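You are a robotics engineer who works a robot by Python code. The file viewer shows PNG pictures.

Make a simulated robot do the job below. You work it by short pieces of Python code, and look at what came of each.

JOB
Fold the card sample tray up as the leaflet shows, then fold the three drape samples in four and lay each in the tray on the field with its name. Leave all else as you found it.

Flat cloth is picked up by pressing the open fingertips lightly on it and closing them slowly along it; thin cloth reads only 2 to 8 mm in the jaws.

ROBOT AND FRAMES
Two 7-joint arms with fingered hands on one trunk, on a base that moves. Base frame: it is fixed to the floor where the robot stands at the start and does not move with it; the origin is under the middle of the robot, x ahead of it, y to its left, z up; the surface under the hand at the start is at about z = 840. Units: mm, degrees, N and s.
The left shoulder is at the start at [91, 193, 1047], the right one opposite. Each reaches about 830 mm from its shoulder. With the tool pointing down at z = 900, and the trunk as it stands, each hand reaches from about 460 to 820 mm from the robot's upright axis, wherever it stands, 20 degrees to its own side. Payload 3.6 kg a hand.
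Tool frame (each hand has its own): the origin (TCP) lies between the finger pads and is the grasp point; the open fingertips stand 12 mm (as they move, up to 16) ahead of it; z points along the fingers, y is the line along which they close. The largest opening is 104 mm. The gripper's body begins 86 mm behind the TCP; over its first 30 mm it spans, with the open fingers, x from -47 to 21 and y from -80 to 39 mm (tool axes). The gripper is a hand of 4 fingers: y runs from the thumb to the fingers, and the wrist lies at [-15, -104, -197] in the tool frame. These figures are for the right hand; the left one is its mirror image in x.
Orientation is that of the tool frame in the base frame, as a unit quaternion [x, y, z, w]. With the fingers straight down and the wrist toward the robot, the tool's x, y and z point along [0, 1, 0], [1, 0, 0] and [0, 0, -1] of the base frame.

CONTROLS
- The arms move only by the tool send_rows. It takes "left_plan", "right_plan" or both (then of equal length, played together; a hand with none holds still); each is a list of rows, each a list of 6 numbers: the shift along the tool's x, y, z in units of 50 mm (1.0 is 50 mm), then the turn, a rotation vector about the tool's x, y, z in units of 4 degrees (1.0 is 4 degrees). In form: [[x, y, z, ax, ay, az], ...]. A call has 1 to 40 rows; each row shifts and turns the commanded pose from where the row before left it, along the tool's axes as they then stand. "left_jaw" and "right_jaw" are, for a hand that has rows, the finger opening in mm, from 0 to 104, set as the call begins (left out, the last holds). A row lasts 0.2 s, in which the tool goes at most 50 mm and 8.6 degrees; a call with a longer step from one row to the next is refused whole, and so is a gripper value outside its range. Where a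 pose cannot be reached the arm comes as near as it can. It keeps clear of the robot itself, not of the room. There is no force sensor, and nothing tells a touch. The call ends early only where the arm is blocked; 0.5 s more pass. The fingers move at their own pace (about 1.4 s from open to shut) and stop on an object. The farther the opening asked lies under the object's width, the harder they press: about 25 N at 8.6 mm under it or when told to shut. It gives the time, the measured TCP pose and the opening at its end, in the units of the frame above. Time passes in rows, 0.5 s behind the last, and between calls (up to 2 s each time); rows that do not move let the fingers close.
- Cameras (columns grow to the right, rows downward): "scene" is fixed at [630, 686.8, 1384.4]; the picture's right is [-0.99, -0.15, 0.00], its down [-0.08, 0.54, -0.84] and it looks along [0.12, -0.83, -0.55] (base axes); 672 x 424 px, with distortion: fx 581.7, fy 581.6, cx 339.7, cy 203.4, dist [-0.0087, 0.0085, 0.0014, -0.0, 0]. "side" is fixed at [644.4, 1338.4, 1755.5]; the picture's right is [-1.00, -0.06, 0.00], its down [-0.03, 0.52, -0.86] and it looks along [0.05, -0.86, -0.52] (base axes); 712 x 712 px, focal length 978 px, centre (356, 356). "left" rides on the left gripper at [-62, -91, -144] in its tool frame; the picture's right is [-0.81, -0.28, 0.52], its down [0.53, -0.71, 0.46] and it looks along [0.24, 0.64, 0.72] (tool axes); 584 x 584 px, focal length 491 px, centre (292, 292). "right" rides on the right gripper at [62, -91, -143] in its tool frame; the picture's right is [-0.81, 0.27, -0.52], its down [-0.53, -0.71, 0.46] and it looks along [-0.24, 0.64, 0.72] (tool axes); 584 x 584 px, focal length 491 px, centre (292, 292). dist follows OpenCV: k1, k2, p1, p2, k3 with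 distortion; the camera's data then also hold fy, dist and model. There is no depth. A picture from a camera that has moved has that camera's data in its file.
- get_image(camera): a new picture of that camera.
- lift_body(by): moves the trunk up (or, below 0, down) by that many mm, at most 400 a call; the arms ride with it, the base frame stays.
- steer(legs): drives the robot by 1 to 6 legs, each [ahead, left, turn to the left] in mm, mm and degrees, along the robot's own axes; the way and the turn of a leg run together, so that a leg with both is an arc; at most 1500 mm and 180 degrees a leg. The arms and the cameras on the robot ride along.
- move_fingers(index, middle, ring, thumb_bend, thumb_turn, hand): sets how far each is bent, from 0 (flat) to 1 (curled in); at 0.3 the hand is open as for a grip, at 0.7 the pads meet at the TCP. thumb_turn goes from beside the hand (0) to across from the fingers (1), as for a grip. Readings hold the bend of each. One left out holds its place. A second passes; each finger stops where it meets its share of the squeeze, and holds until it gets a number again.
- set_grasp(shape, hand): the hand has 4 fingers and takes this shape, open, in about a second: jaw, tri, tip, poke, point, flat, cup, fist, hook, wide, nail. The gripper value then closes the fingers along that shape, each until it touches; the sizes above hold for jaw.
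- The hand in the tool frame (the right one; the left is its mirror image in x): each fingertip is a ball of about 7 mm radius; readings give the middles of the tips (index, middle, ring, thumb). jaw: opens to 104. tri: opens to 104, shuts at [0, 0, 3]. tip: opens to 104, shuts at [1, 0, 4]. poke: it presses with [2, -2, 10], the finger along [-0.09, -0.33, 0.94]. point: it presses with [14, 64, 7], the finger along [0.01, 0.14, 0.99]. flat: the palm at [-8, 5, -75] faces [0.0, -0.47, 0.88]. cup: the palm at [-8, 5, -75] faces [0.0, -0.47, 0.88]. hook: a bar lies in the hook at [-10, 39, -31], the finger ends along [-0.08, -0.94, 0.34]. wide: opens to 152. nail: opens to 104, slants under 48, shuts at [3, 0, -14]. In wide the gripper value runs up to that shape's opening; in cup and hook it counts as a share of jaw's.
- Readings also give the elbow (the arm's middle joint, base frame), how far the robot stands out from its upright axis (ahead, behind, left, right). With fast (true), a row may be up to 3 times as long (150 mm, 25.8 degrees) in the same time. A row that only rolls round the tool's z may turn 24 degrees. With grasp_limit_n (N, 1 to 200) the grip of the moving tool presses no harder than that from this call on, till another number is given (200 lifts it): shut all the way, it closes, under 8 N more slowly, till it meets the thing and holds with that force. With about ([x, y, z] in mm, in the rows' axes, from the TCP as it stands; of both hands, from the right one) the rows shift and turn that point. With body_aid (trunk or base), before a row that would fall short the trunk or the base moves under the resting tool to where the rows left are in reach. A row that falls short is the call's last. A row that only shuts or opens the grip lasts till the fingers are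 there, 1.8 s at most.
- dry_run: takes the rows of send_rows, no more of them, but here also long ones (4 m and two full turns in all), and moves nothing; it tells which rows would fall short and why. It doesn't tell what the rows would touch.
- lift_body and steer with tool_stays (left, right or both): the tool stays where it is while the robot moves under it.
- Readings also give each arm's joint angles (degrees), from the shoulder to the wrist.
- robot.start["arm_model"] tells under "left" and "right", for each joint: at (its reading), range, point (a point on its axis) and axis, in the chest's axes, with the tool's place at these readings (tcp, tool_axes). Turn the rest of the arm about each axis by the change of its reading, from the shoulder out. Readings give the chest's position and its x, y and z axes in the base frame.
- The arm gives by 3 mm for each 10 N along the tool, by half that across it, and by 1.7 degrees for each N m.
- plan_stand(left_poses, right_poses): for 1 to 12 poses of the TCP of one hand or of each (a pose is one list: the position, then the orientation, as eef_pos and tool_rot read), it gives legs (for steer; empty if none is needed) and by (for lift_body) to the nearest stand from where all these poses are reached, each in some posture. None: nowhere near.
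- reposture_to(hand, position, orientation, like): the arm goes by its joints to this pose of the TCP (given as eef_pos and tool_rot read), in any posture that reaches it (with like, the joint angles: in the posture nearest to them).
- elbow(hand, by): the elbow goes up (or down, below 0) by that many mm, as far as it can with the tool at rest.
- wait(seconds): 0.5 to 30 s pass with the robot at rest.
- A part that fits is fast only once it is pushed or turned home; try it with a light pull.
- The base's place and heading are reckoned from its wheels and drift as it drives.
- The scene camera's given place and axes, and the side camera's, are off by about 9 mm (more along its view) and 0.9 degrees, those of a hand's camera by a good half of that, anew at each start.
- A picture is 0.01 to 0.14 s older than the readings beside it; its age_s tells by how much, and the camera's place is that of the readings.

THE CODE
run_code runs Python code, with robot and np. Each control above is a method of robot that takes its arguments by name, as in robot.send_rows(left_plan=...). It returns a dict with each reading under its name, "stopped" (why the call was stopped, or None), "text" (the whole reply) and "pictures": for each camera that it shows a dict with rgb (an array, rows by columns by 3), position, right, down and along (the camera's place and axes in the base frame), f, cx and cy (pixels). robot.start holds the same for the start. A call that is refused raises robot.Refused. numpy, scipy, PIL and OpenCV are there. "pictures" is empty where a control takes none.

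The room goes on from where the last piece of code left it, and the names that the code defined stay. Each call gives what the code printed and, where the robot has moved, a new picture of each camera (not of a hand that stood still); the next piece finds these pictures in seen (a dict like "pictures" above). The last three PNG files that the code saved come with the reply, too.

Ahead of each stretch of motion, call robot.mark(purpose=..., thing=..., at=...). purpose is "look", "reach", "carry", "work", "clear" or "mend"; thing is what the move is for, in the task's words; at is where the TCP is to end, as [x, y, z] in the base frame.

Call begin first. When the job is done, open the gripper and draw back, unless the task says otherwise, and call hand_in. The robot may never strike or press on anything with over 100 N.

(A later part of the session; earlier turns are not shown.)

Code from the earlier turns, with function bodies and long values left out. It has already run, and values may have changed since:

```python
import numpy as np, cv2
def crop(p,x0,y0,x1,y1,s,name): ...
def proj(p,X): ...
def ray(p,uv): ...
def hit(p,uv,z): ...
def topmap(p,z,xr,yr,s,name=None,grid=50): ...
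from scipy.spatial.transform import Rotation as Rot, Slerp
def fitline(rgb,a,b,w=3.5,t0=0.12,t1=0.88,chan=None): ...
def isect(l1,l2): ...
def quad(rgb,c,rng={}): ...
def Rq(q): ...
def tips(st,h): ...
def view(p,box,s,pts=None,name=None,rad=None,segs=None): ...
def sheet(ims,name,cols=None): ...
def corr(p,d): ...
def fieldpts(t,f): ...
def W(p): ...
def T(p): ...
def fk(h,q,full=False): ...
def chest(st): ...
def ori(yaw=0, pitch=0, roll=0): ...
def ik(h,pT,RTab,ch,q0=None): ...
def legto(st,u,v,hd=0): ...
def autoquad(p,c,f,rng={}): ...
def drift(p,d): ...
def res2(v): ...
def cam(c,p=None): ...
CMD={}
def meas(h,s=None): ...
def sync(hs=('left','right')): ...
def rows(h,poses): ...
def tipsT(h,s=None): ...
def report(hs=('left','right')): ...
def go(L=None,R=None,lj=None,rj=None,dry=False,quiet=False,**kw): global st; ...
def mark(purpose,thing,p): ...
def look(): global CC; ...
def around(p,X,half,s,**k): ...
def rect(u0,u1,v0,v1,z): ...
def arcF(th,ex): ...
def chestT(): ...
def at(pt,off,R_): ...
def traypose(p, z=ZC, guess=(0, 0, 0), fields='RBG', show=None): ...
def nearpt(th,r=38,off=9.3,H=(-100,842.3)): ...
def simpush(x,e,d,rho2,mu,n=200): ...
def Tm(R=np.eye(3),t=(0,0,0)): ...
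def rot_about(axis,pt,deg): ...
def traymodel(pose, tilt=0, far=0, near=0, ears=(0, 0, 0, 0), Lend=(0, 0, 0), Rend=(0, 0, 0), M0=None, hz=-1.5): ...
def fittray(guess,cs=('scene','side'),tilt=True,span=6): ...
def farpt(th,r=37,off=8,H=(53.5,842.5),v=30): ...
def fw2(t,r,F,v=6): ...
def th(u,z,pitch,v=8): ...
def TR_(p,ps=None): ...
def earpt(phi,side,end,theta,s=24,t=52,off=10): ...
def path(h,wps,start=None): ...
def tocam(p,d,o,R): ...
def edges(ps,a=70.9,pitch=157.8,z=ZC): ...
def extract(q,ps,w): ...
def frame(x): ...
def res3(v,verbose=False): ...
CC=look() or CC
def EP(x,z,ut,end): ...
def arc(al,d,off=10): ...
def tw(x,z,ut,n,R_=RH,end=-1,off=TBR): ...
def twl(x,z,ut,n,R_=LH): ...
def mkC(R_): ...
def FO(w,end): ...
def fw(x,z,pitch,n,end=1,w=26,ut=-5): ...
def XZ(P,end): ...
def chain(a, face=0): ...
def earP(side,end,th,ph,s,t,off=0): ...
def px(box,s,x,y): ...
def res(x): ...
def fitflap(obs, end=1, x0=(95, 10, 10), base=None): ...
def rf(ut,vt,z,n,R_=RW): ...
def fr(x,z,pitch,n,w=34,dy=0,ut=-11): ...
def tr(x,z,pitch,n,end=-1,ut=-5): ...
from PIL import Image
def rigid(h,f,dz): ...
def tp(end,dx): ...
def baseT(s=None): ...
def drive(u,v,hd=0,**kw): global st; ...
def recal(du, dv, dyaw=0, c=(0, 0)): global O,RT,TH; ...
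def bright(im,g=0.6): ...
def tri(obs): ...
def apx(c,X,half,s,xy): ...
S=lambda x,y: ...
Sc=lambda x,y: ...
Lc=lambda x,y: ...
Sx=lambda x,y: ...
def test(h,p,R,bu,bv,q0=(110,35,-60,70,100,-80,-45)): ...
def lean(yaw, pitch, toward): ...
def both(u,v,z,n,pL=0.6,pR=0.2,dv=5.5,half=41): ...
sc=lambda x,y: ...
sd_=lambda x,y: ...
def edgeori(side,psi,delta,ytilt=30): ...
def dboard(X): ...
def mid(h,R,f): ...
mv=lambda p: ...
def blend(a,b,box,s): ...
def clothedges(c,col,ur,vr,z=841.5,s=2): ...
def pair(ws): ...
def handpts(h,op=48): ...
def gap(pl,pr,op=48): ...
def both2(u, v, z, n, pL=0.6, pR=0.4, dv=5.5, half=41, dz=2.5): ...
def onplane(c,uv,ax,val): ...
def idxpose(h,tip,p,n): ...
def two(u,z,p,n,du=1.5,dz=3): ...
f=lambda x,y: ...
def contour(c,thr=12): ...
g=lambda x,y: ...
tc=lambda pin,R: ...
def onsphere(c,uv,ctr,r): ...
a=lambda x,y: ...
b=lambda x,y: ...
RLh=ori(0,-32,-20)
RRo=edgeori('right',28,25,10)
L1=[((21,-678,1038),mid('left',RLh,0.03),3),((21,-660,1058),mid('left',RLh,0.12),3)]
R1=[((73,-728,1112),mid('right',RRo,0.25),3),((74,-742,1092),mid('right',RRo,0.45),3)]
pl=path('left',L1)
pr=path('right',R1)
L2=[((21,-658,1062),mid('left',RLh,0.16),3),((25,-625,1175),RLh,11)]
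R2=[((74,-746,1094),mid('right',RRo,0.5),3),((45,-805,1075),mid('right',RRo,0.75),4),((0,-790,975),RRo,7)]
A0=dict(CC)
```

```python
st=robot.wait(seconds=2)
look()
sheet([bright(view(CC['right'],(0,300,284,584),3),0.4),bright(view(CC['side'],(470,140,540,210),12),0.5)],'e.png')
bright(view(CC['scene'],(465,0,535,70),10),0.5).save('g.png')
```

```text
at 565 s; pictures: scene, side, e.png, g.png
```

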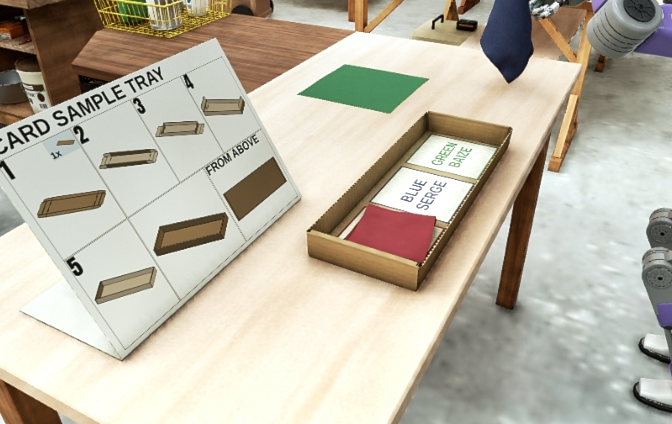

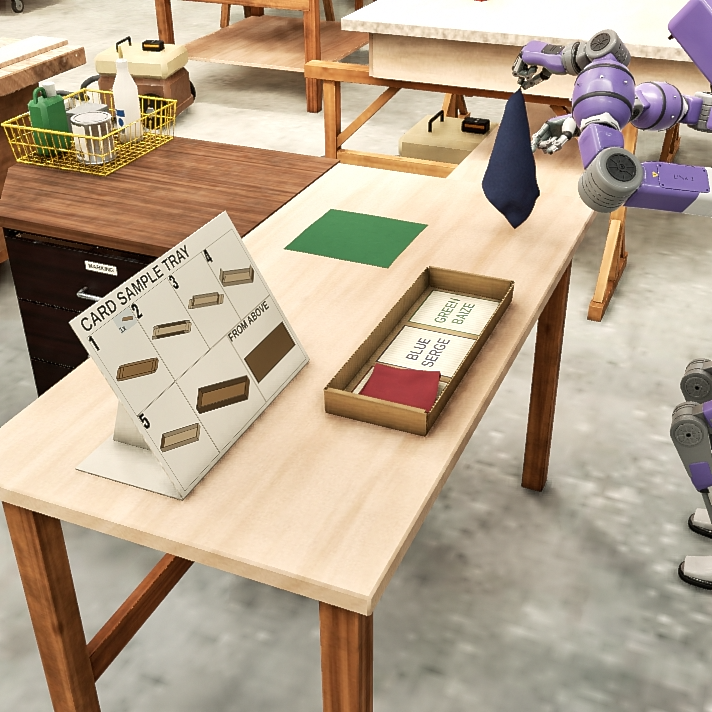

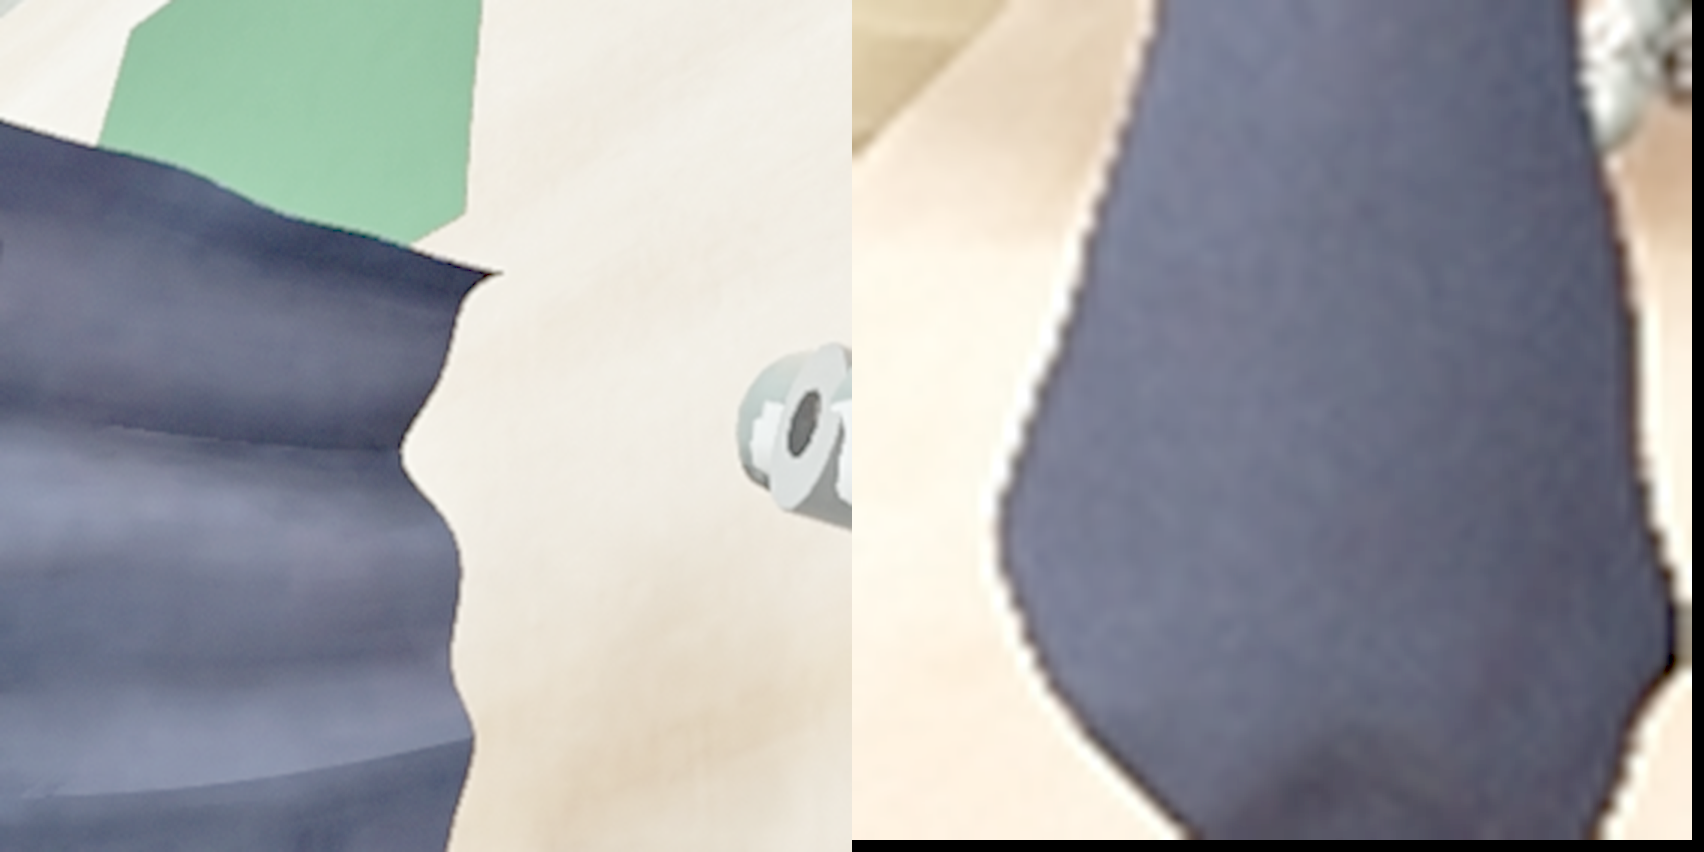

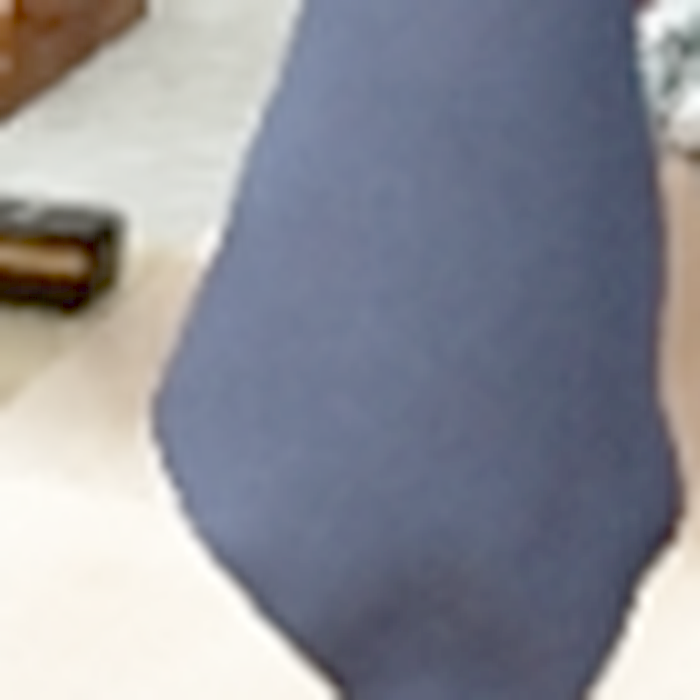

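```python
print(tri([('scene',(484.2,36.6)),('side',(486.8,176.5)),('right',(133.3,368.3))]))
pinL=tipsT('left')[[0,3]].mean(0)
for q in((167,391),(133.3,368.3)): print(onsphere('right',q,pinL,236))
RRg=ori(25,-35,35); print(RRg.round(2), np.degrees(Rot.from_matrix(RRg@CMD['right'][1].T).magnitude()))
print(test('right',(70,-690,900),RRg,-581,-680,st['right_joint angles']))
```

```text
(array([  91.5, -659.6,  941.1]), [0.8, 0.6, 5.0])
[  58. -693.  946.]
[  89. -665.  947.]
[[-0.64  0.74  0.18]
 [ 0.6   0.35  0.72]
 [ 0.47  0.57 -0.67]] 66.30607342649441
([93, 39, -57, 90, 91, -24, 2], 0.0, 54)
at 565 s; pictures: none, as the robot has not moved
```

```python
RRg=edgeori('right',-10,35,5); print(RRg.round(2))
Lw=[((25,-615,1132),RLh,7)]; Rw=[((62,-748,932),RRg,7)]
r=go(Lw,Rw,dry=True)
mark('mend','blue serge sample',Rw[-1][0])
go(Lw,Rw,rj=44)
look(); A0=dict(CC); look()
sheet([bright(view(A0['right'],(0,200,384,584),2.3),0.4),bright(view(CC['right'],(0,200,384,584),2.3),0.4)],'e.png')
sheet([bright(view(CC['scene'],(450,0,580,100),7),0.5),bright(view(CC['side'],(450,110,580,240),7),0.5)],'g.png')
```

```text
[[-0.08  0.96 -0.26]
 [ 0.57  0.25  0.78]
 [ 0.82 -0.09 -0.57]]
left rows 7 max step [7.5 0. ]
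right rows 7 max step [14.8  5.8]
every row is in reach
left fingertips at the last pose, as now bent (base frame): [[431.0, -771.0, 1129.0], [412.0, -732.0, 1169.0], [415.0, -713.0, 1169.0], [423.0, -765.0, 1122.0]]
right fingertips at the last pose, as now bent (base frame): [[449.0, -901.0, 929.0], [419.0, -945.0, 954.0], [413.0, -961.0, 945.0], [399.0, -897.0, 934.0]]
t 567.3 stopped None
left pos [  19.6 -616.7 1129.2] err [-5.4 -1.7 -2.8] rot err [-0.2 -0.7 -0.4] open 0.1 q [125.4, 40.9, -55.4, 114.9, 47.1, -76.5, 68.4]
   tips [[22.1, -619.1, 1128.7], [-9.1, -589.7, 1168.2], [-13.1, -571.7, 1168.1], [12.5, -618.8, 1121.5]] tool [[-1.6, 1.9, 2.5], [8.4, -3.1, -54.7], [24.6, -6.6, -62.9], [-1.1, -10.1, 3.2]]
right pos [  60.4 -744.7  933.5] err [-1.6  3.3  1.5] rot err [0.4 0.  0.5] open 40.4 q [107.5, 40.2, -61.3, 76.3, 109.0, -54.0, 29.3]
   tips [[87.4, -734.4, 928.7], [71.4, -786.3, 953.7], [70.8, -804.8, 945.4], [30.7, -750.4, 934.6]] tool [[-0.3, 29.1, 3.7], [-7.9, -2.0, -46.8], [-25.2, -6.7, -56.4], [0.1, -30.1, 2.8]]
>> left joints allow a turn about the tool's z of: [210.0, -120.0]
>> right joints allow a turn about the tool's z of: [90.0, -60.0]
at 569 s; pictures: scene, right, left, side, e.png, g.png
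```

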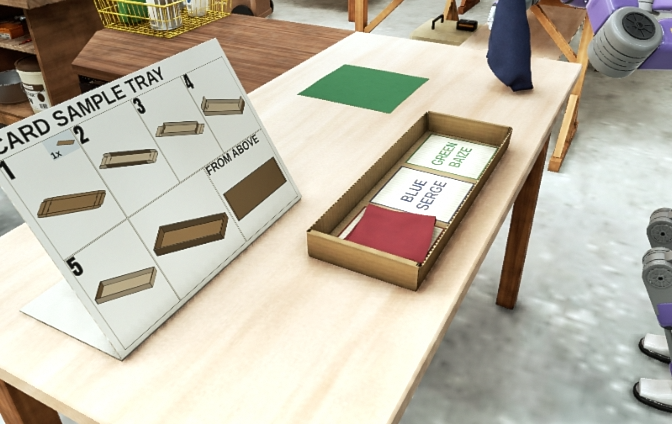

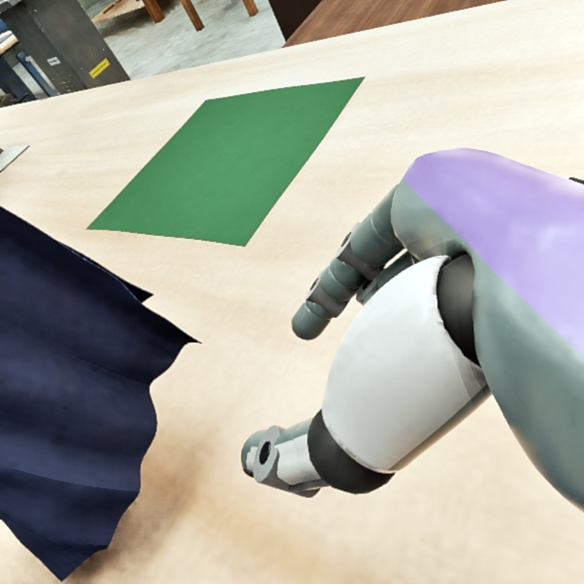

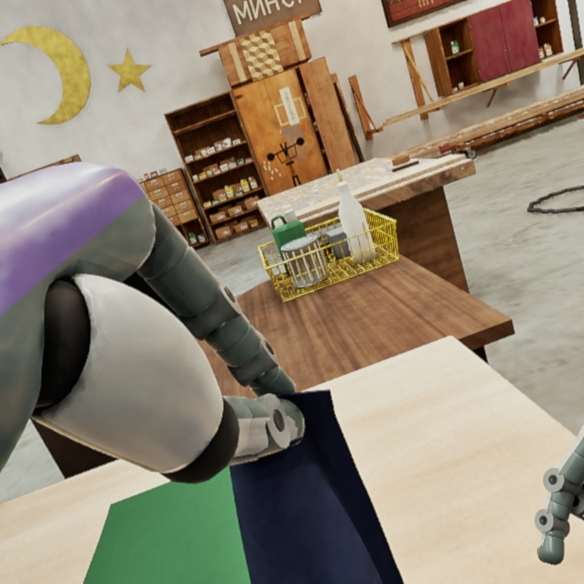

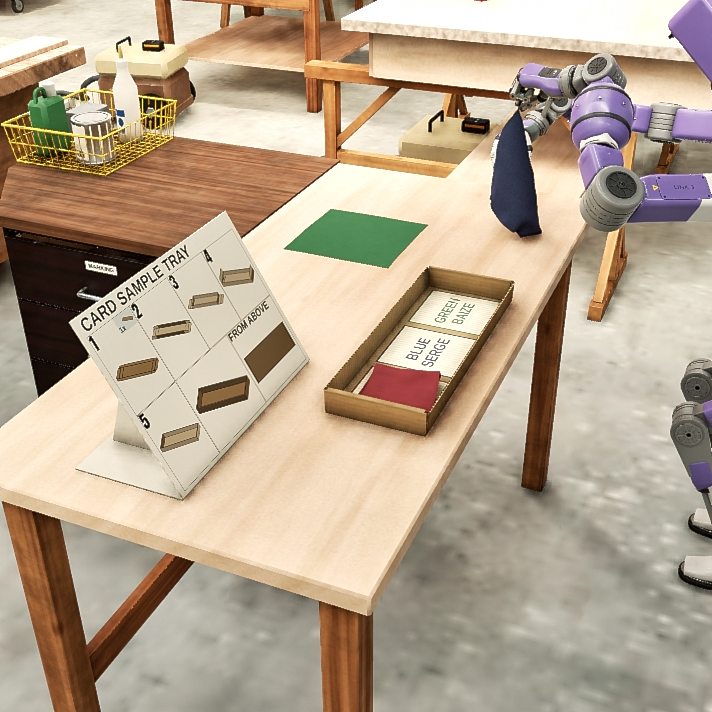

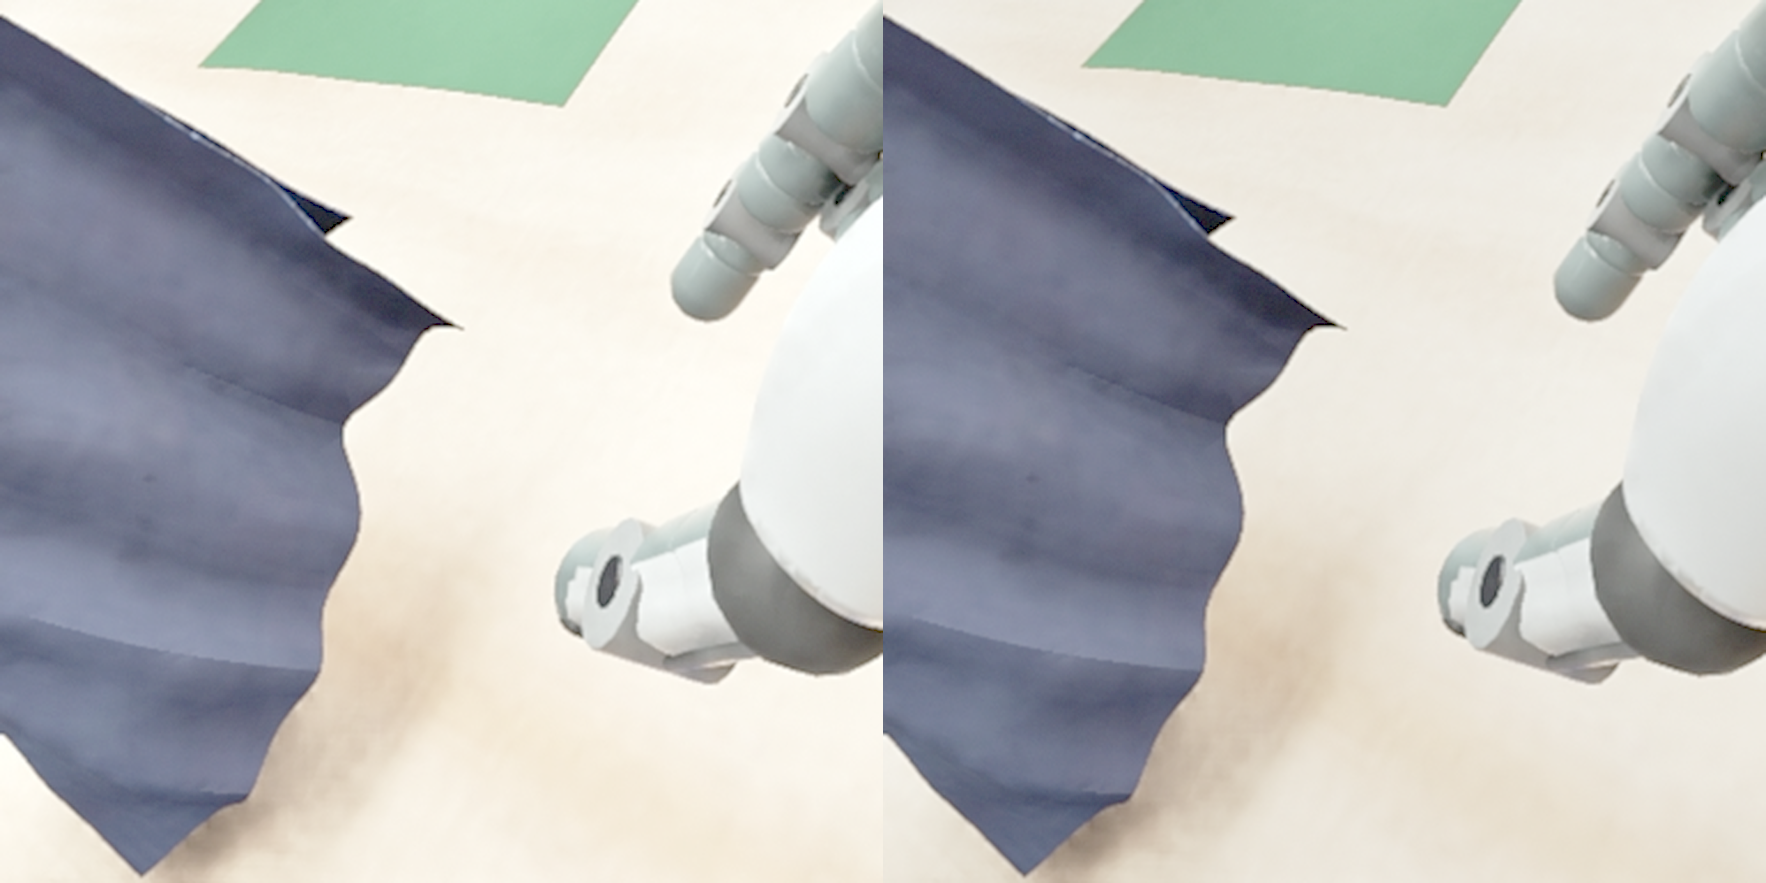

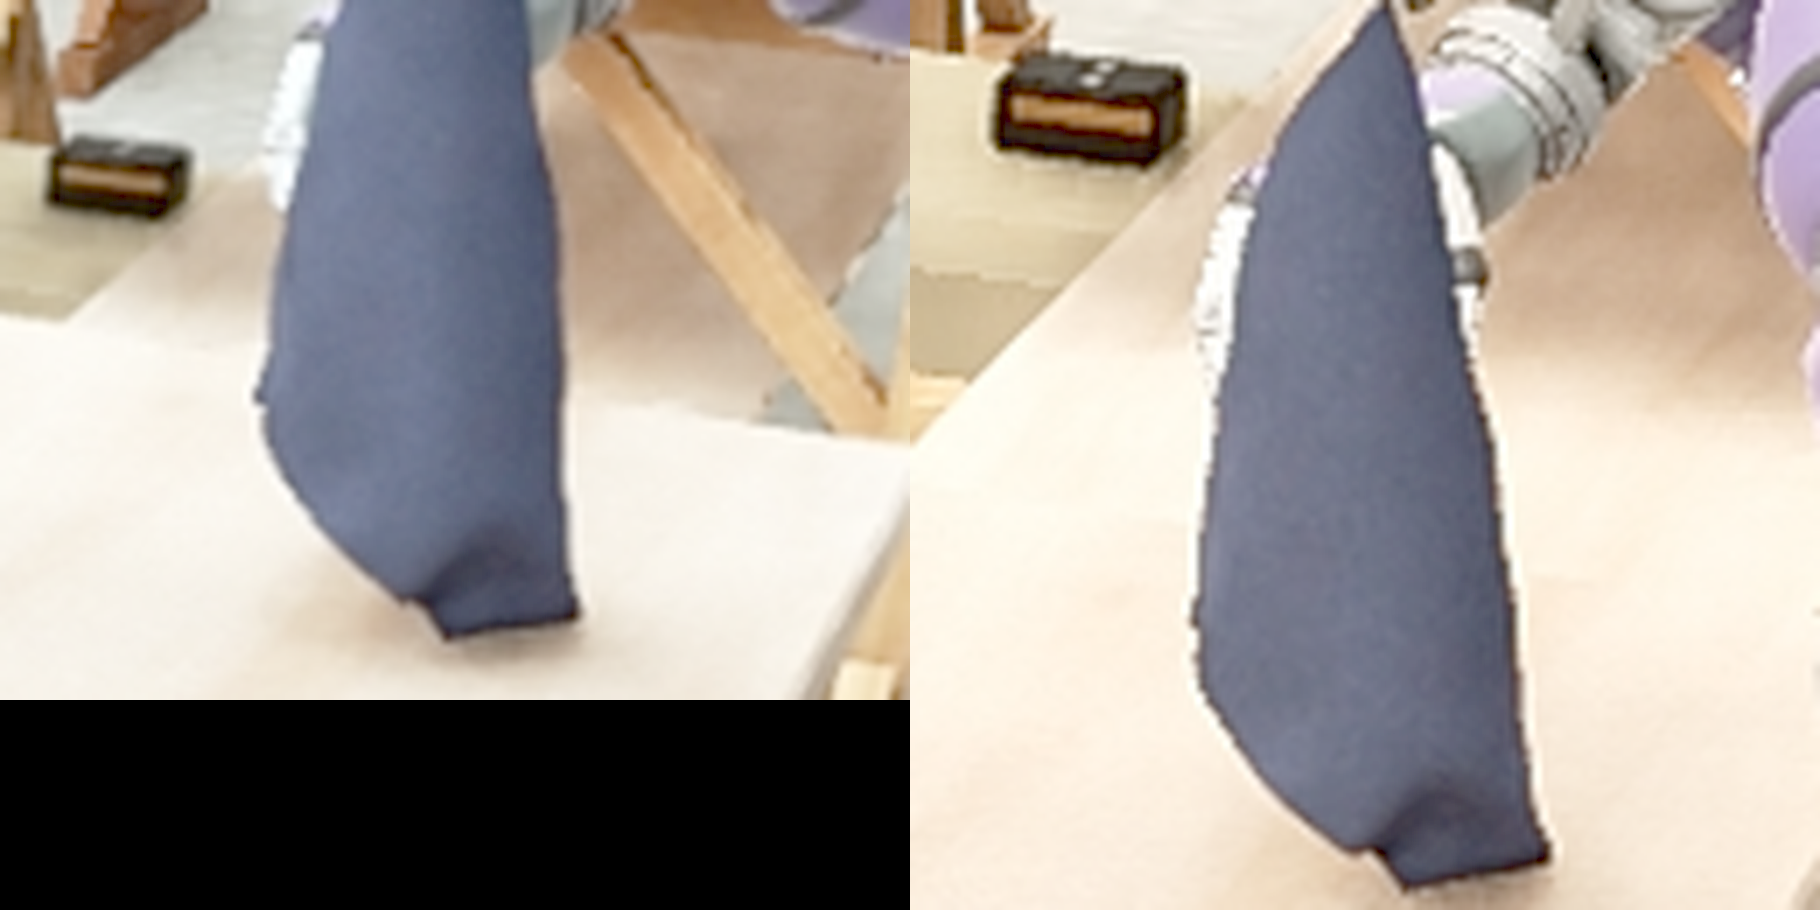

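```python
pinL=tipsT('left')[[0,3]].mean(0); print(pinL,CC['right']['position'])
B_=tri([('scene',(486,57)),('side',(489.8,199)),('right',(152,294))]); print(B_,np.linalg.norm(B_[0]-pinL))
for r_ in(228,234,240,246): 
    A_=onsphere('right',(201,342),pinL,r_); print(r_,A_,proj(CC['side'],A_[None]),proj(CC['scene'],A_[None]),proj(CC['left'],A_[None]))
# further points of the lower edge: distance from the pinch grows with the distance s along the edge
for q,s in(((187,341),20),((168,368),35),((150,384),50),((156,420),75)):
    print(q,onsphere('right',q,pinL,np.hypot(237,s-10)))
for q,s in(((143,304),25),((118,279),50),((60,243),80)): print('upper edge',q,onsphere('right',q,pinL,237-s))
```

```text
[  17.29742333 -618.92360343 1125.12756494] [   2.84809107 -849.2142494  1074.19322262]
(array([  76.1, -616.6,  908.4]), [3.7, 3.8, 30.9]) 224.57510895064718
228 [  74. -665.  909.] [[493.45406723 189.76342294]] [[489.71854936  48.69350137]] [[459.89248551 633.98268172]]
234 [  77. -657.  902.] [[490.99534398 193.64465461]] [[487.33413669  52.09657405]] [[447.9880292  642.25007964]]
240 [  80. -649.  896.] [[488.56102552 197.12247282]] [[484.99579518  55.12185118]] [[436.06363625 649.14168195]]
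246 [  83. -642.  889.] [[486.2216678  200.86228994]] [[482.71642195  58.42061785]] [[426.37654847 656.33804919]]
(187, 341) [  78. -641.  897.]
(168, 368) [  61. -634.  891.]
(150, 384) [  50. -624.  887.]
(156, 420) [  35. -638.  881.]
upper edge (143, 304) [  81. -623.  923.]
upper edge (118, 279) [  78. -630.  949.]
upper edge (60, 243) [  74. -621.  979.]
at 569 s; pictures: none, as the robot has not moved
```

```python
print('A',tri([('scene',(486,57)),('side',(489.8,199)),('right',(201,342))]))
for r_ in(228,234,240,246): 
    B_=onsphere('right',(152,294),pinL,r_); print(r_,B_,proj(CC['side'],B_[None]),proj(CC['scene'],B_[None]))
sheet([bright(view(CC['right'],(60,230,240,410),5),0.3),bright(view(CC['scene'],(475,35,525,85),18),0.4)],'e.png')
```

```text
A (array([  78. , -648.1,  892.8]), [0.6, 0.7, 5.7])
228 [  95. -606.  911.] [[477.07282426 196.56290731]] [[474.95074807  53.3395959 ]]
234 [  98. -599.  906.] [[474.74100101 199.53309499]] [[472.70796664  55.93258589]]
240 [ 100. -592.  902.] [[472.85501562 202.15785882]] [[470.89699136  58.19921429]]
246 [ 103. -585.  897.] [[470.51469316 205.13906261]] [[468.64474617  60.80341115]]
at 569 s; pictures: e.png
```

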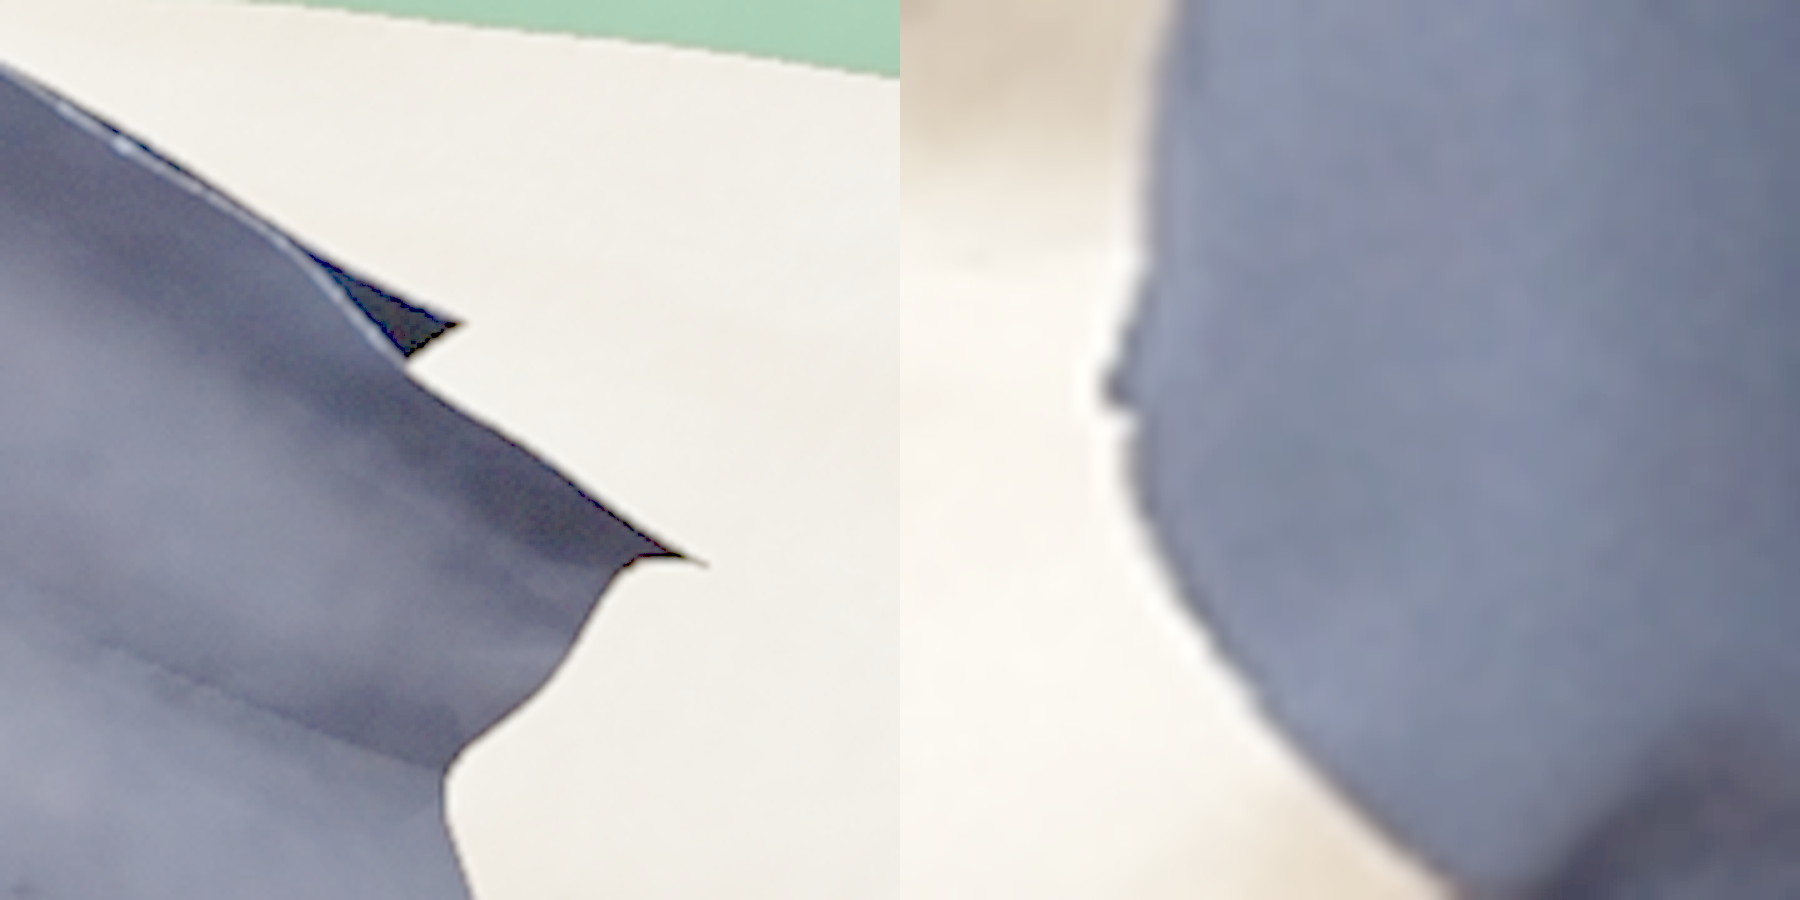

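```python
ims=[]
for k in range(4):
    c_=cam('right'); ims.append(bright(view(c_,(60,230,240,410),2.5),0.3))
sheet(ims,'g.png')
look()
p=CC['right']; segs=[]
for q in((152,294),(201,342)):
    d=ray(p,np.array(q,float)); d/=np.linalg.norm(d); segs.append([p['position']+d*t for t in(200,330)])
sheet([bright(view(CC['side'],(460,140,560,250),8,segs=segs),0.5),bright(view(CC['scene'],(460,0,560,110),8,segs=segs),0.5)],'e.png')
print(segs)
```

```text
[[array([  62.83987099, -690.81538753,  967.84103929]), array([ 101.83452793, -587.85612731,  898.71212013])], [array([  58.28495475, -705.96082738,  946.11039308]), array([  94.31891614, -612.84610306,  862.85655387])]]
at 569 s; pictures: g.png, e.png
```

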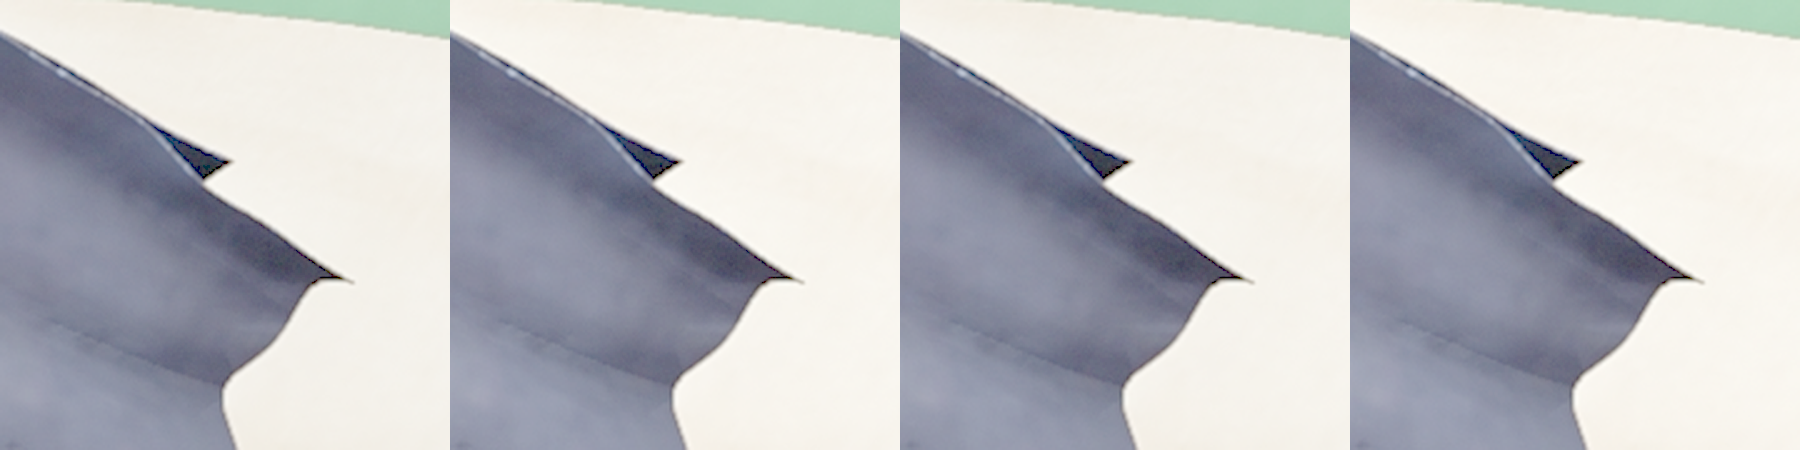

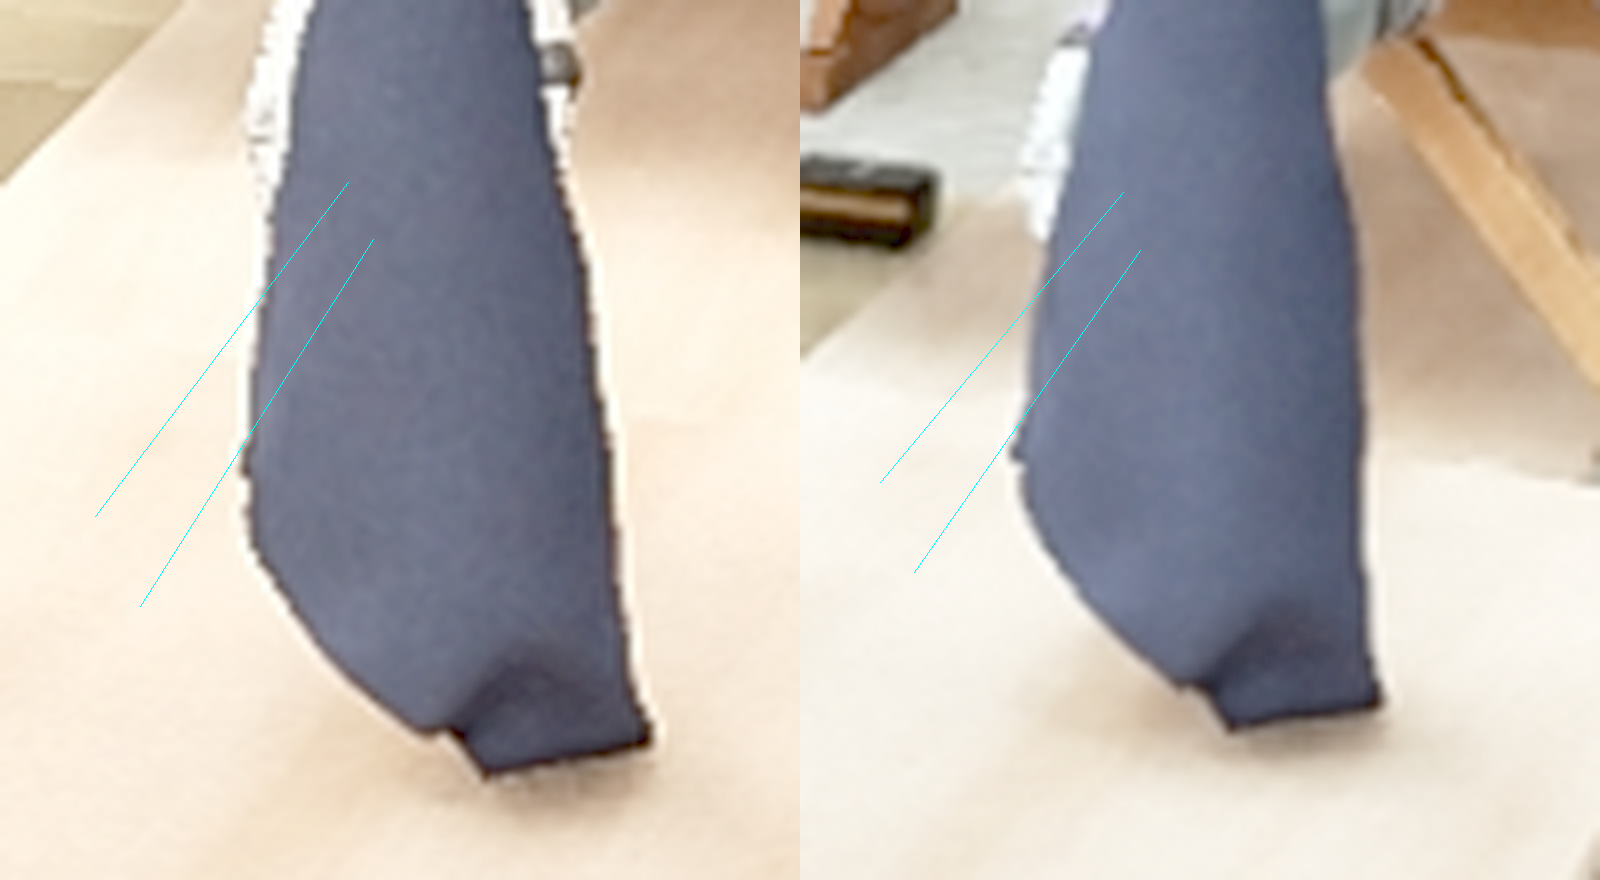

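```python
biasR=np.array([-1.6,3.3,1.5])
pR_=np.array([73,-638,907.])-RRg@np.array([-1,-2,4])-biasR
mark('mend','blue serge sample',pR_)
go(None,[(pR_+[2,-45,8],RRg,4),(pR_,RRg,4)])
look()
sheet([bright(view(CC['right'],(100,230,400,530),3),0.35),bright(view(CC['side'],(460,140,560,250),8),0.5)],'e.png')
```

```text
t 571.1 stopped None
right pos [  75.8 -642.   910.7] err [-1.7  1.3  2.3] rot err [ 0.3 -0.   0.3] open 40.4 q [109.1, 27.2, -67.2, 71.2, 101.5, -46.2, 36.5]
   tips [[102.8, -631.8, 905.9], [86.7, -683.6, 931.0], [86.0, -702.1, 922.6], [46.1, -647.6, 911.8]] tool [[-0.3, 29.1, 3.7], [-7.9, -2.0, -46.8], [-25.2, -6.7, -56.4], [0.1, -30.1, 2.8]]
>> right joints allow a turn about the tool's z of: [80.0, -60.0]
at 571 s; pictures: scene, right, side, e.png
```

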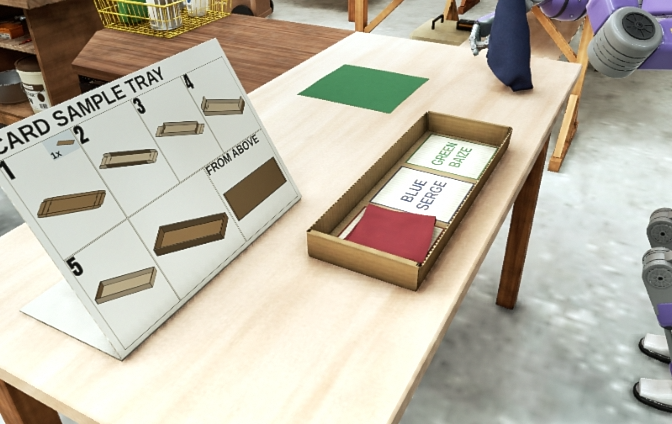

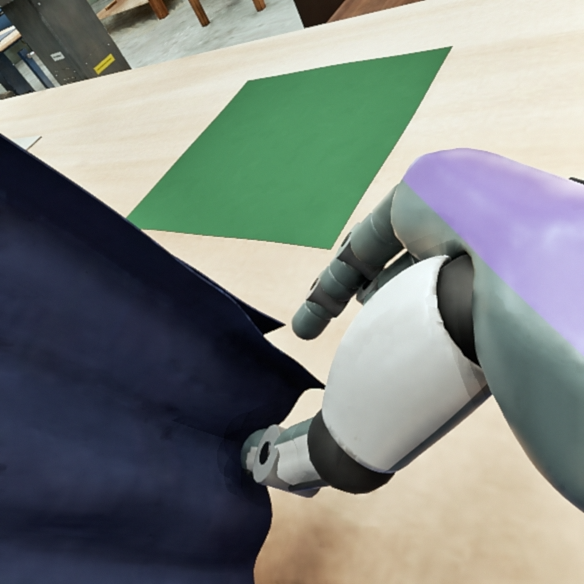

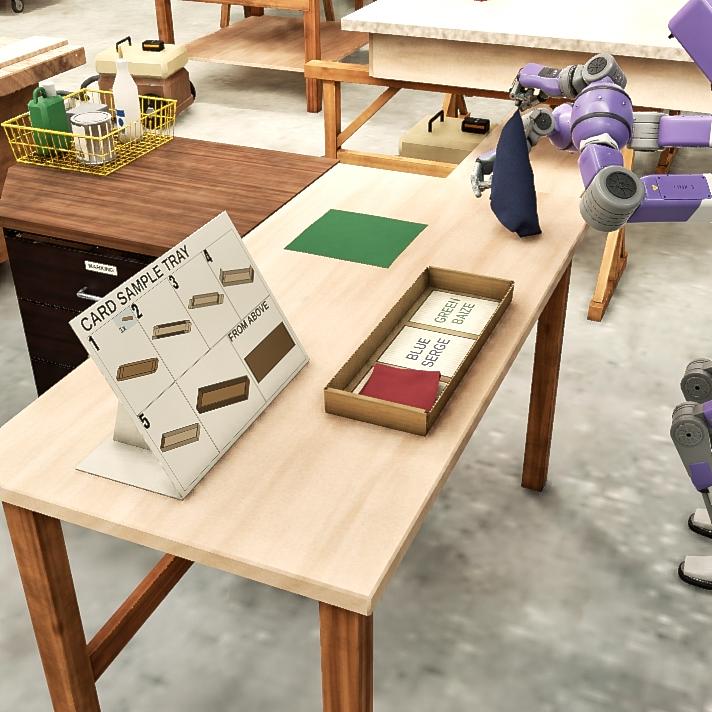

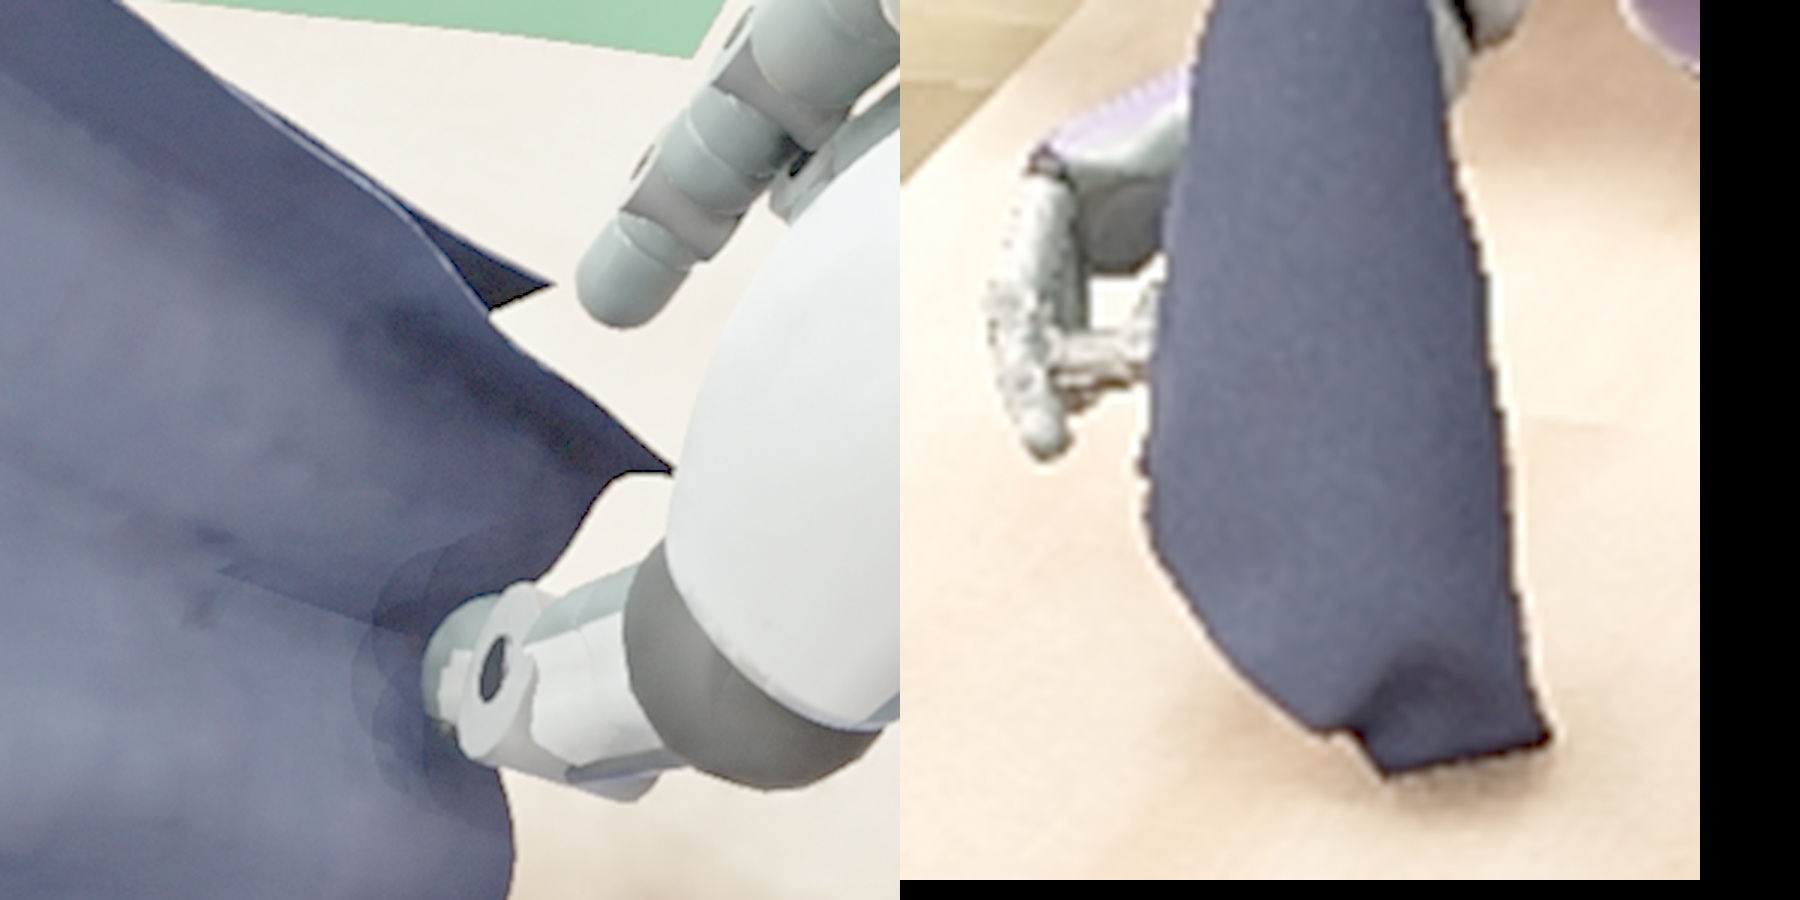

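```python
import inspect
CC=look()
print(CC.keys() if CC else None)
```

```text
dict_keys(['scene', 'side', 'left', 'right'])
at 571 s; pictures: none, as the robot has not moved
```

```python
a=view(CC['scene'],(400,0,600,130),4.5); b=view(CC['side'],(430,110,610,270),4.5)
sheet([a,b],'e.png')
sheet([bright(Image.fromarray(CC['right']['rgb']),0.6),bright(Image.fromarray(CC['left']['rgb']),0.6)],'g.png')
sheet([Image.fromarray(CC['scene']['rgb']),Image.fromarray(CC['side']['rgb'])],'h.png')
report()
```

```text
t 571.1 stopped None
left pos [  19.6 -616.5 1129.4] err [-5.4 -1.5 -2.6] rot err [-0.2 -0.7 -0.4] open 0.1 q [125.5, 40.9, -55.3, 114.8, 47.2, -76.6, 68.4]
   tips [[22.2, -618.9, 1128.9], [-9.1, -589.6, 1168.4], [-13.1, -571.6, 1168.3], [12.5, -618.7, 1121.7]] tool [[-1.6, 1.9, 2.5], [8.4, -3.1, -54.7], [24.6, -6.6, -62.9], [-1.1, -10.1, 3.2]]
right pos [  75.8 -642.   910.7] err [-1.7  1.3  2.3] rot err [ 0.3 -0.   0.3] open 40.4 q [109.1, 27.2, -67.2, 71.2, 101.5, -46.2, 36.5]
   tips [[102.8, -631.8, 905.9], [86.7, -683.6, 931.0], [86.0, -702.1, 922.6], [46.1, -647.6, 911.8]] tool [[-0.3, 29.1, 3.7], [-7.9, -2.0, -46.8], [-25.2, -6.7, -56.4], [0.1, -30.1, 2.8]]
>> right joints allow a turn about the tool's z of: [80.0, -60.0]
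at 571 s; pictures: e.png, g.png, h.png
```

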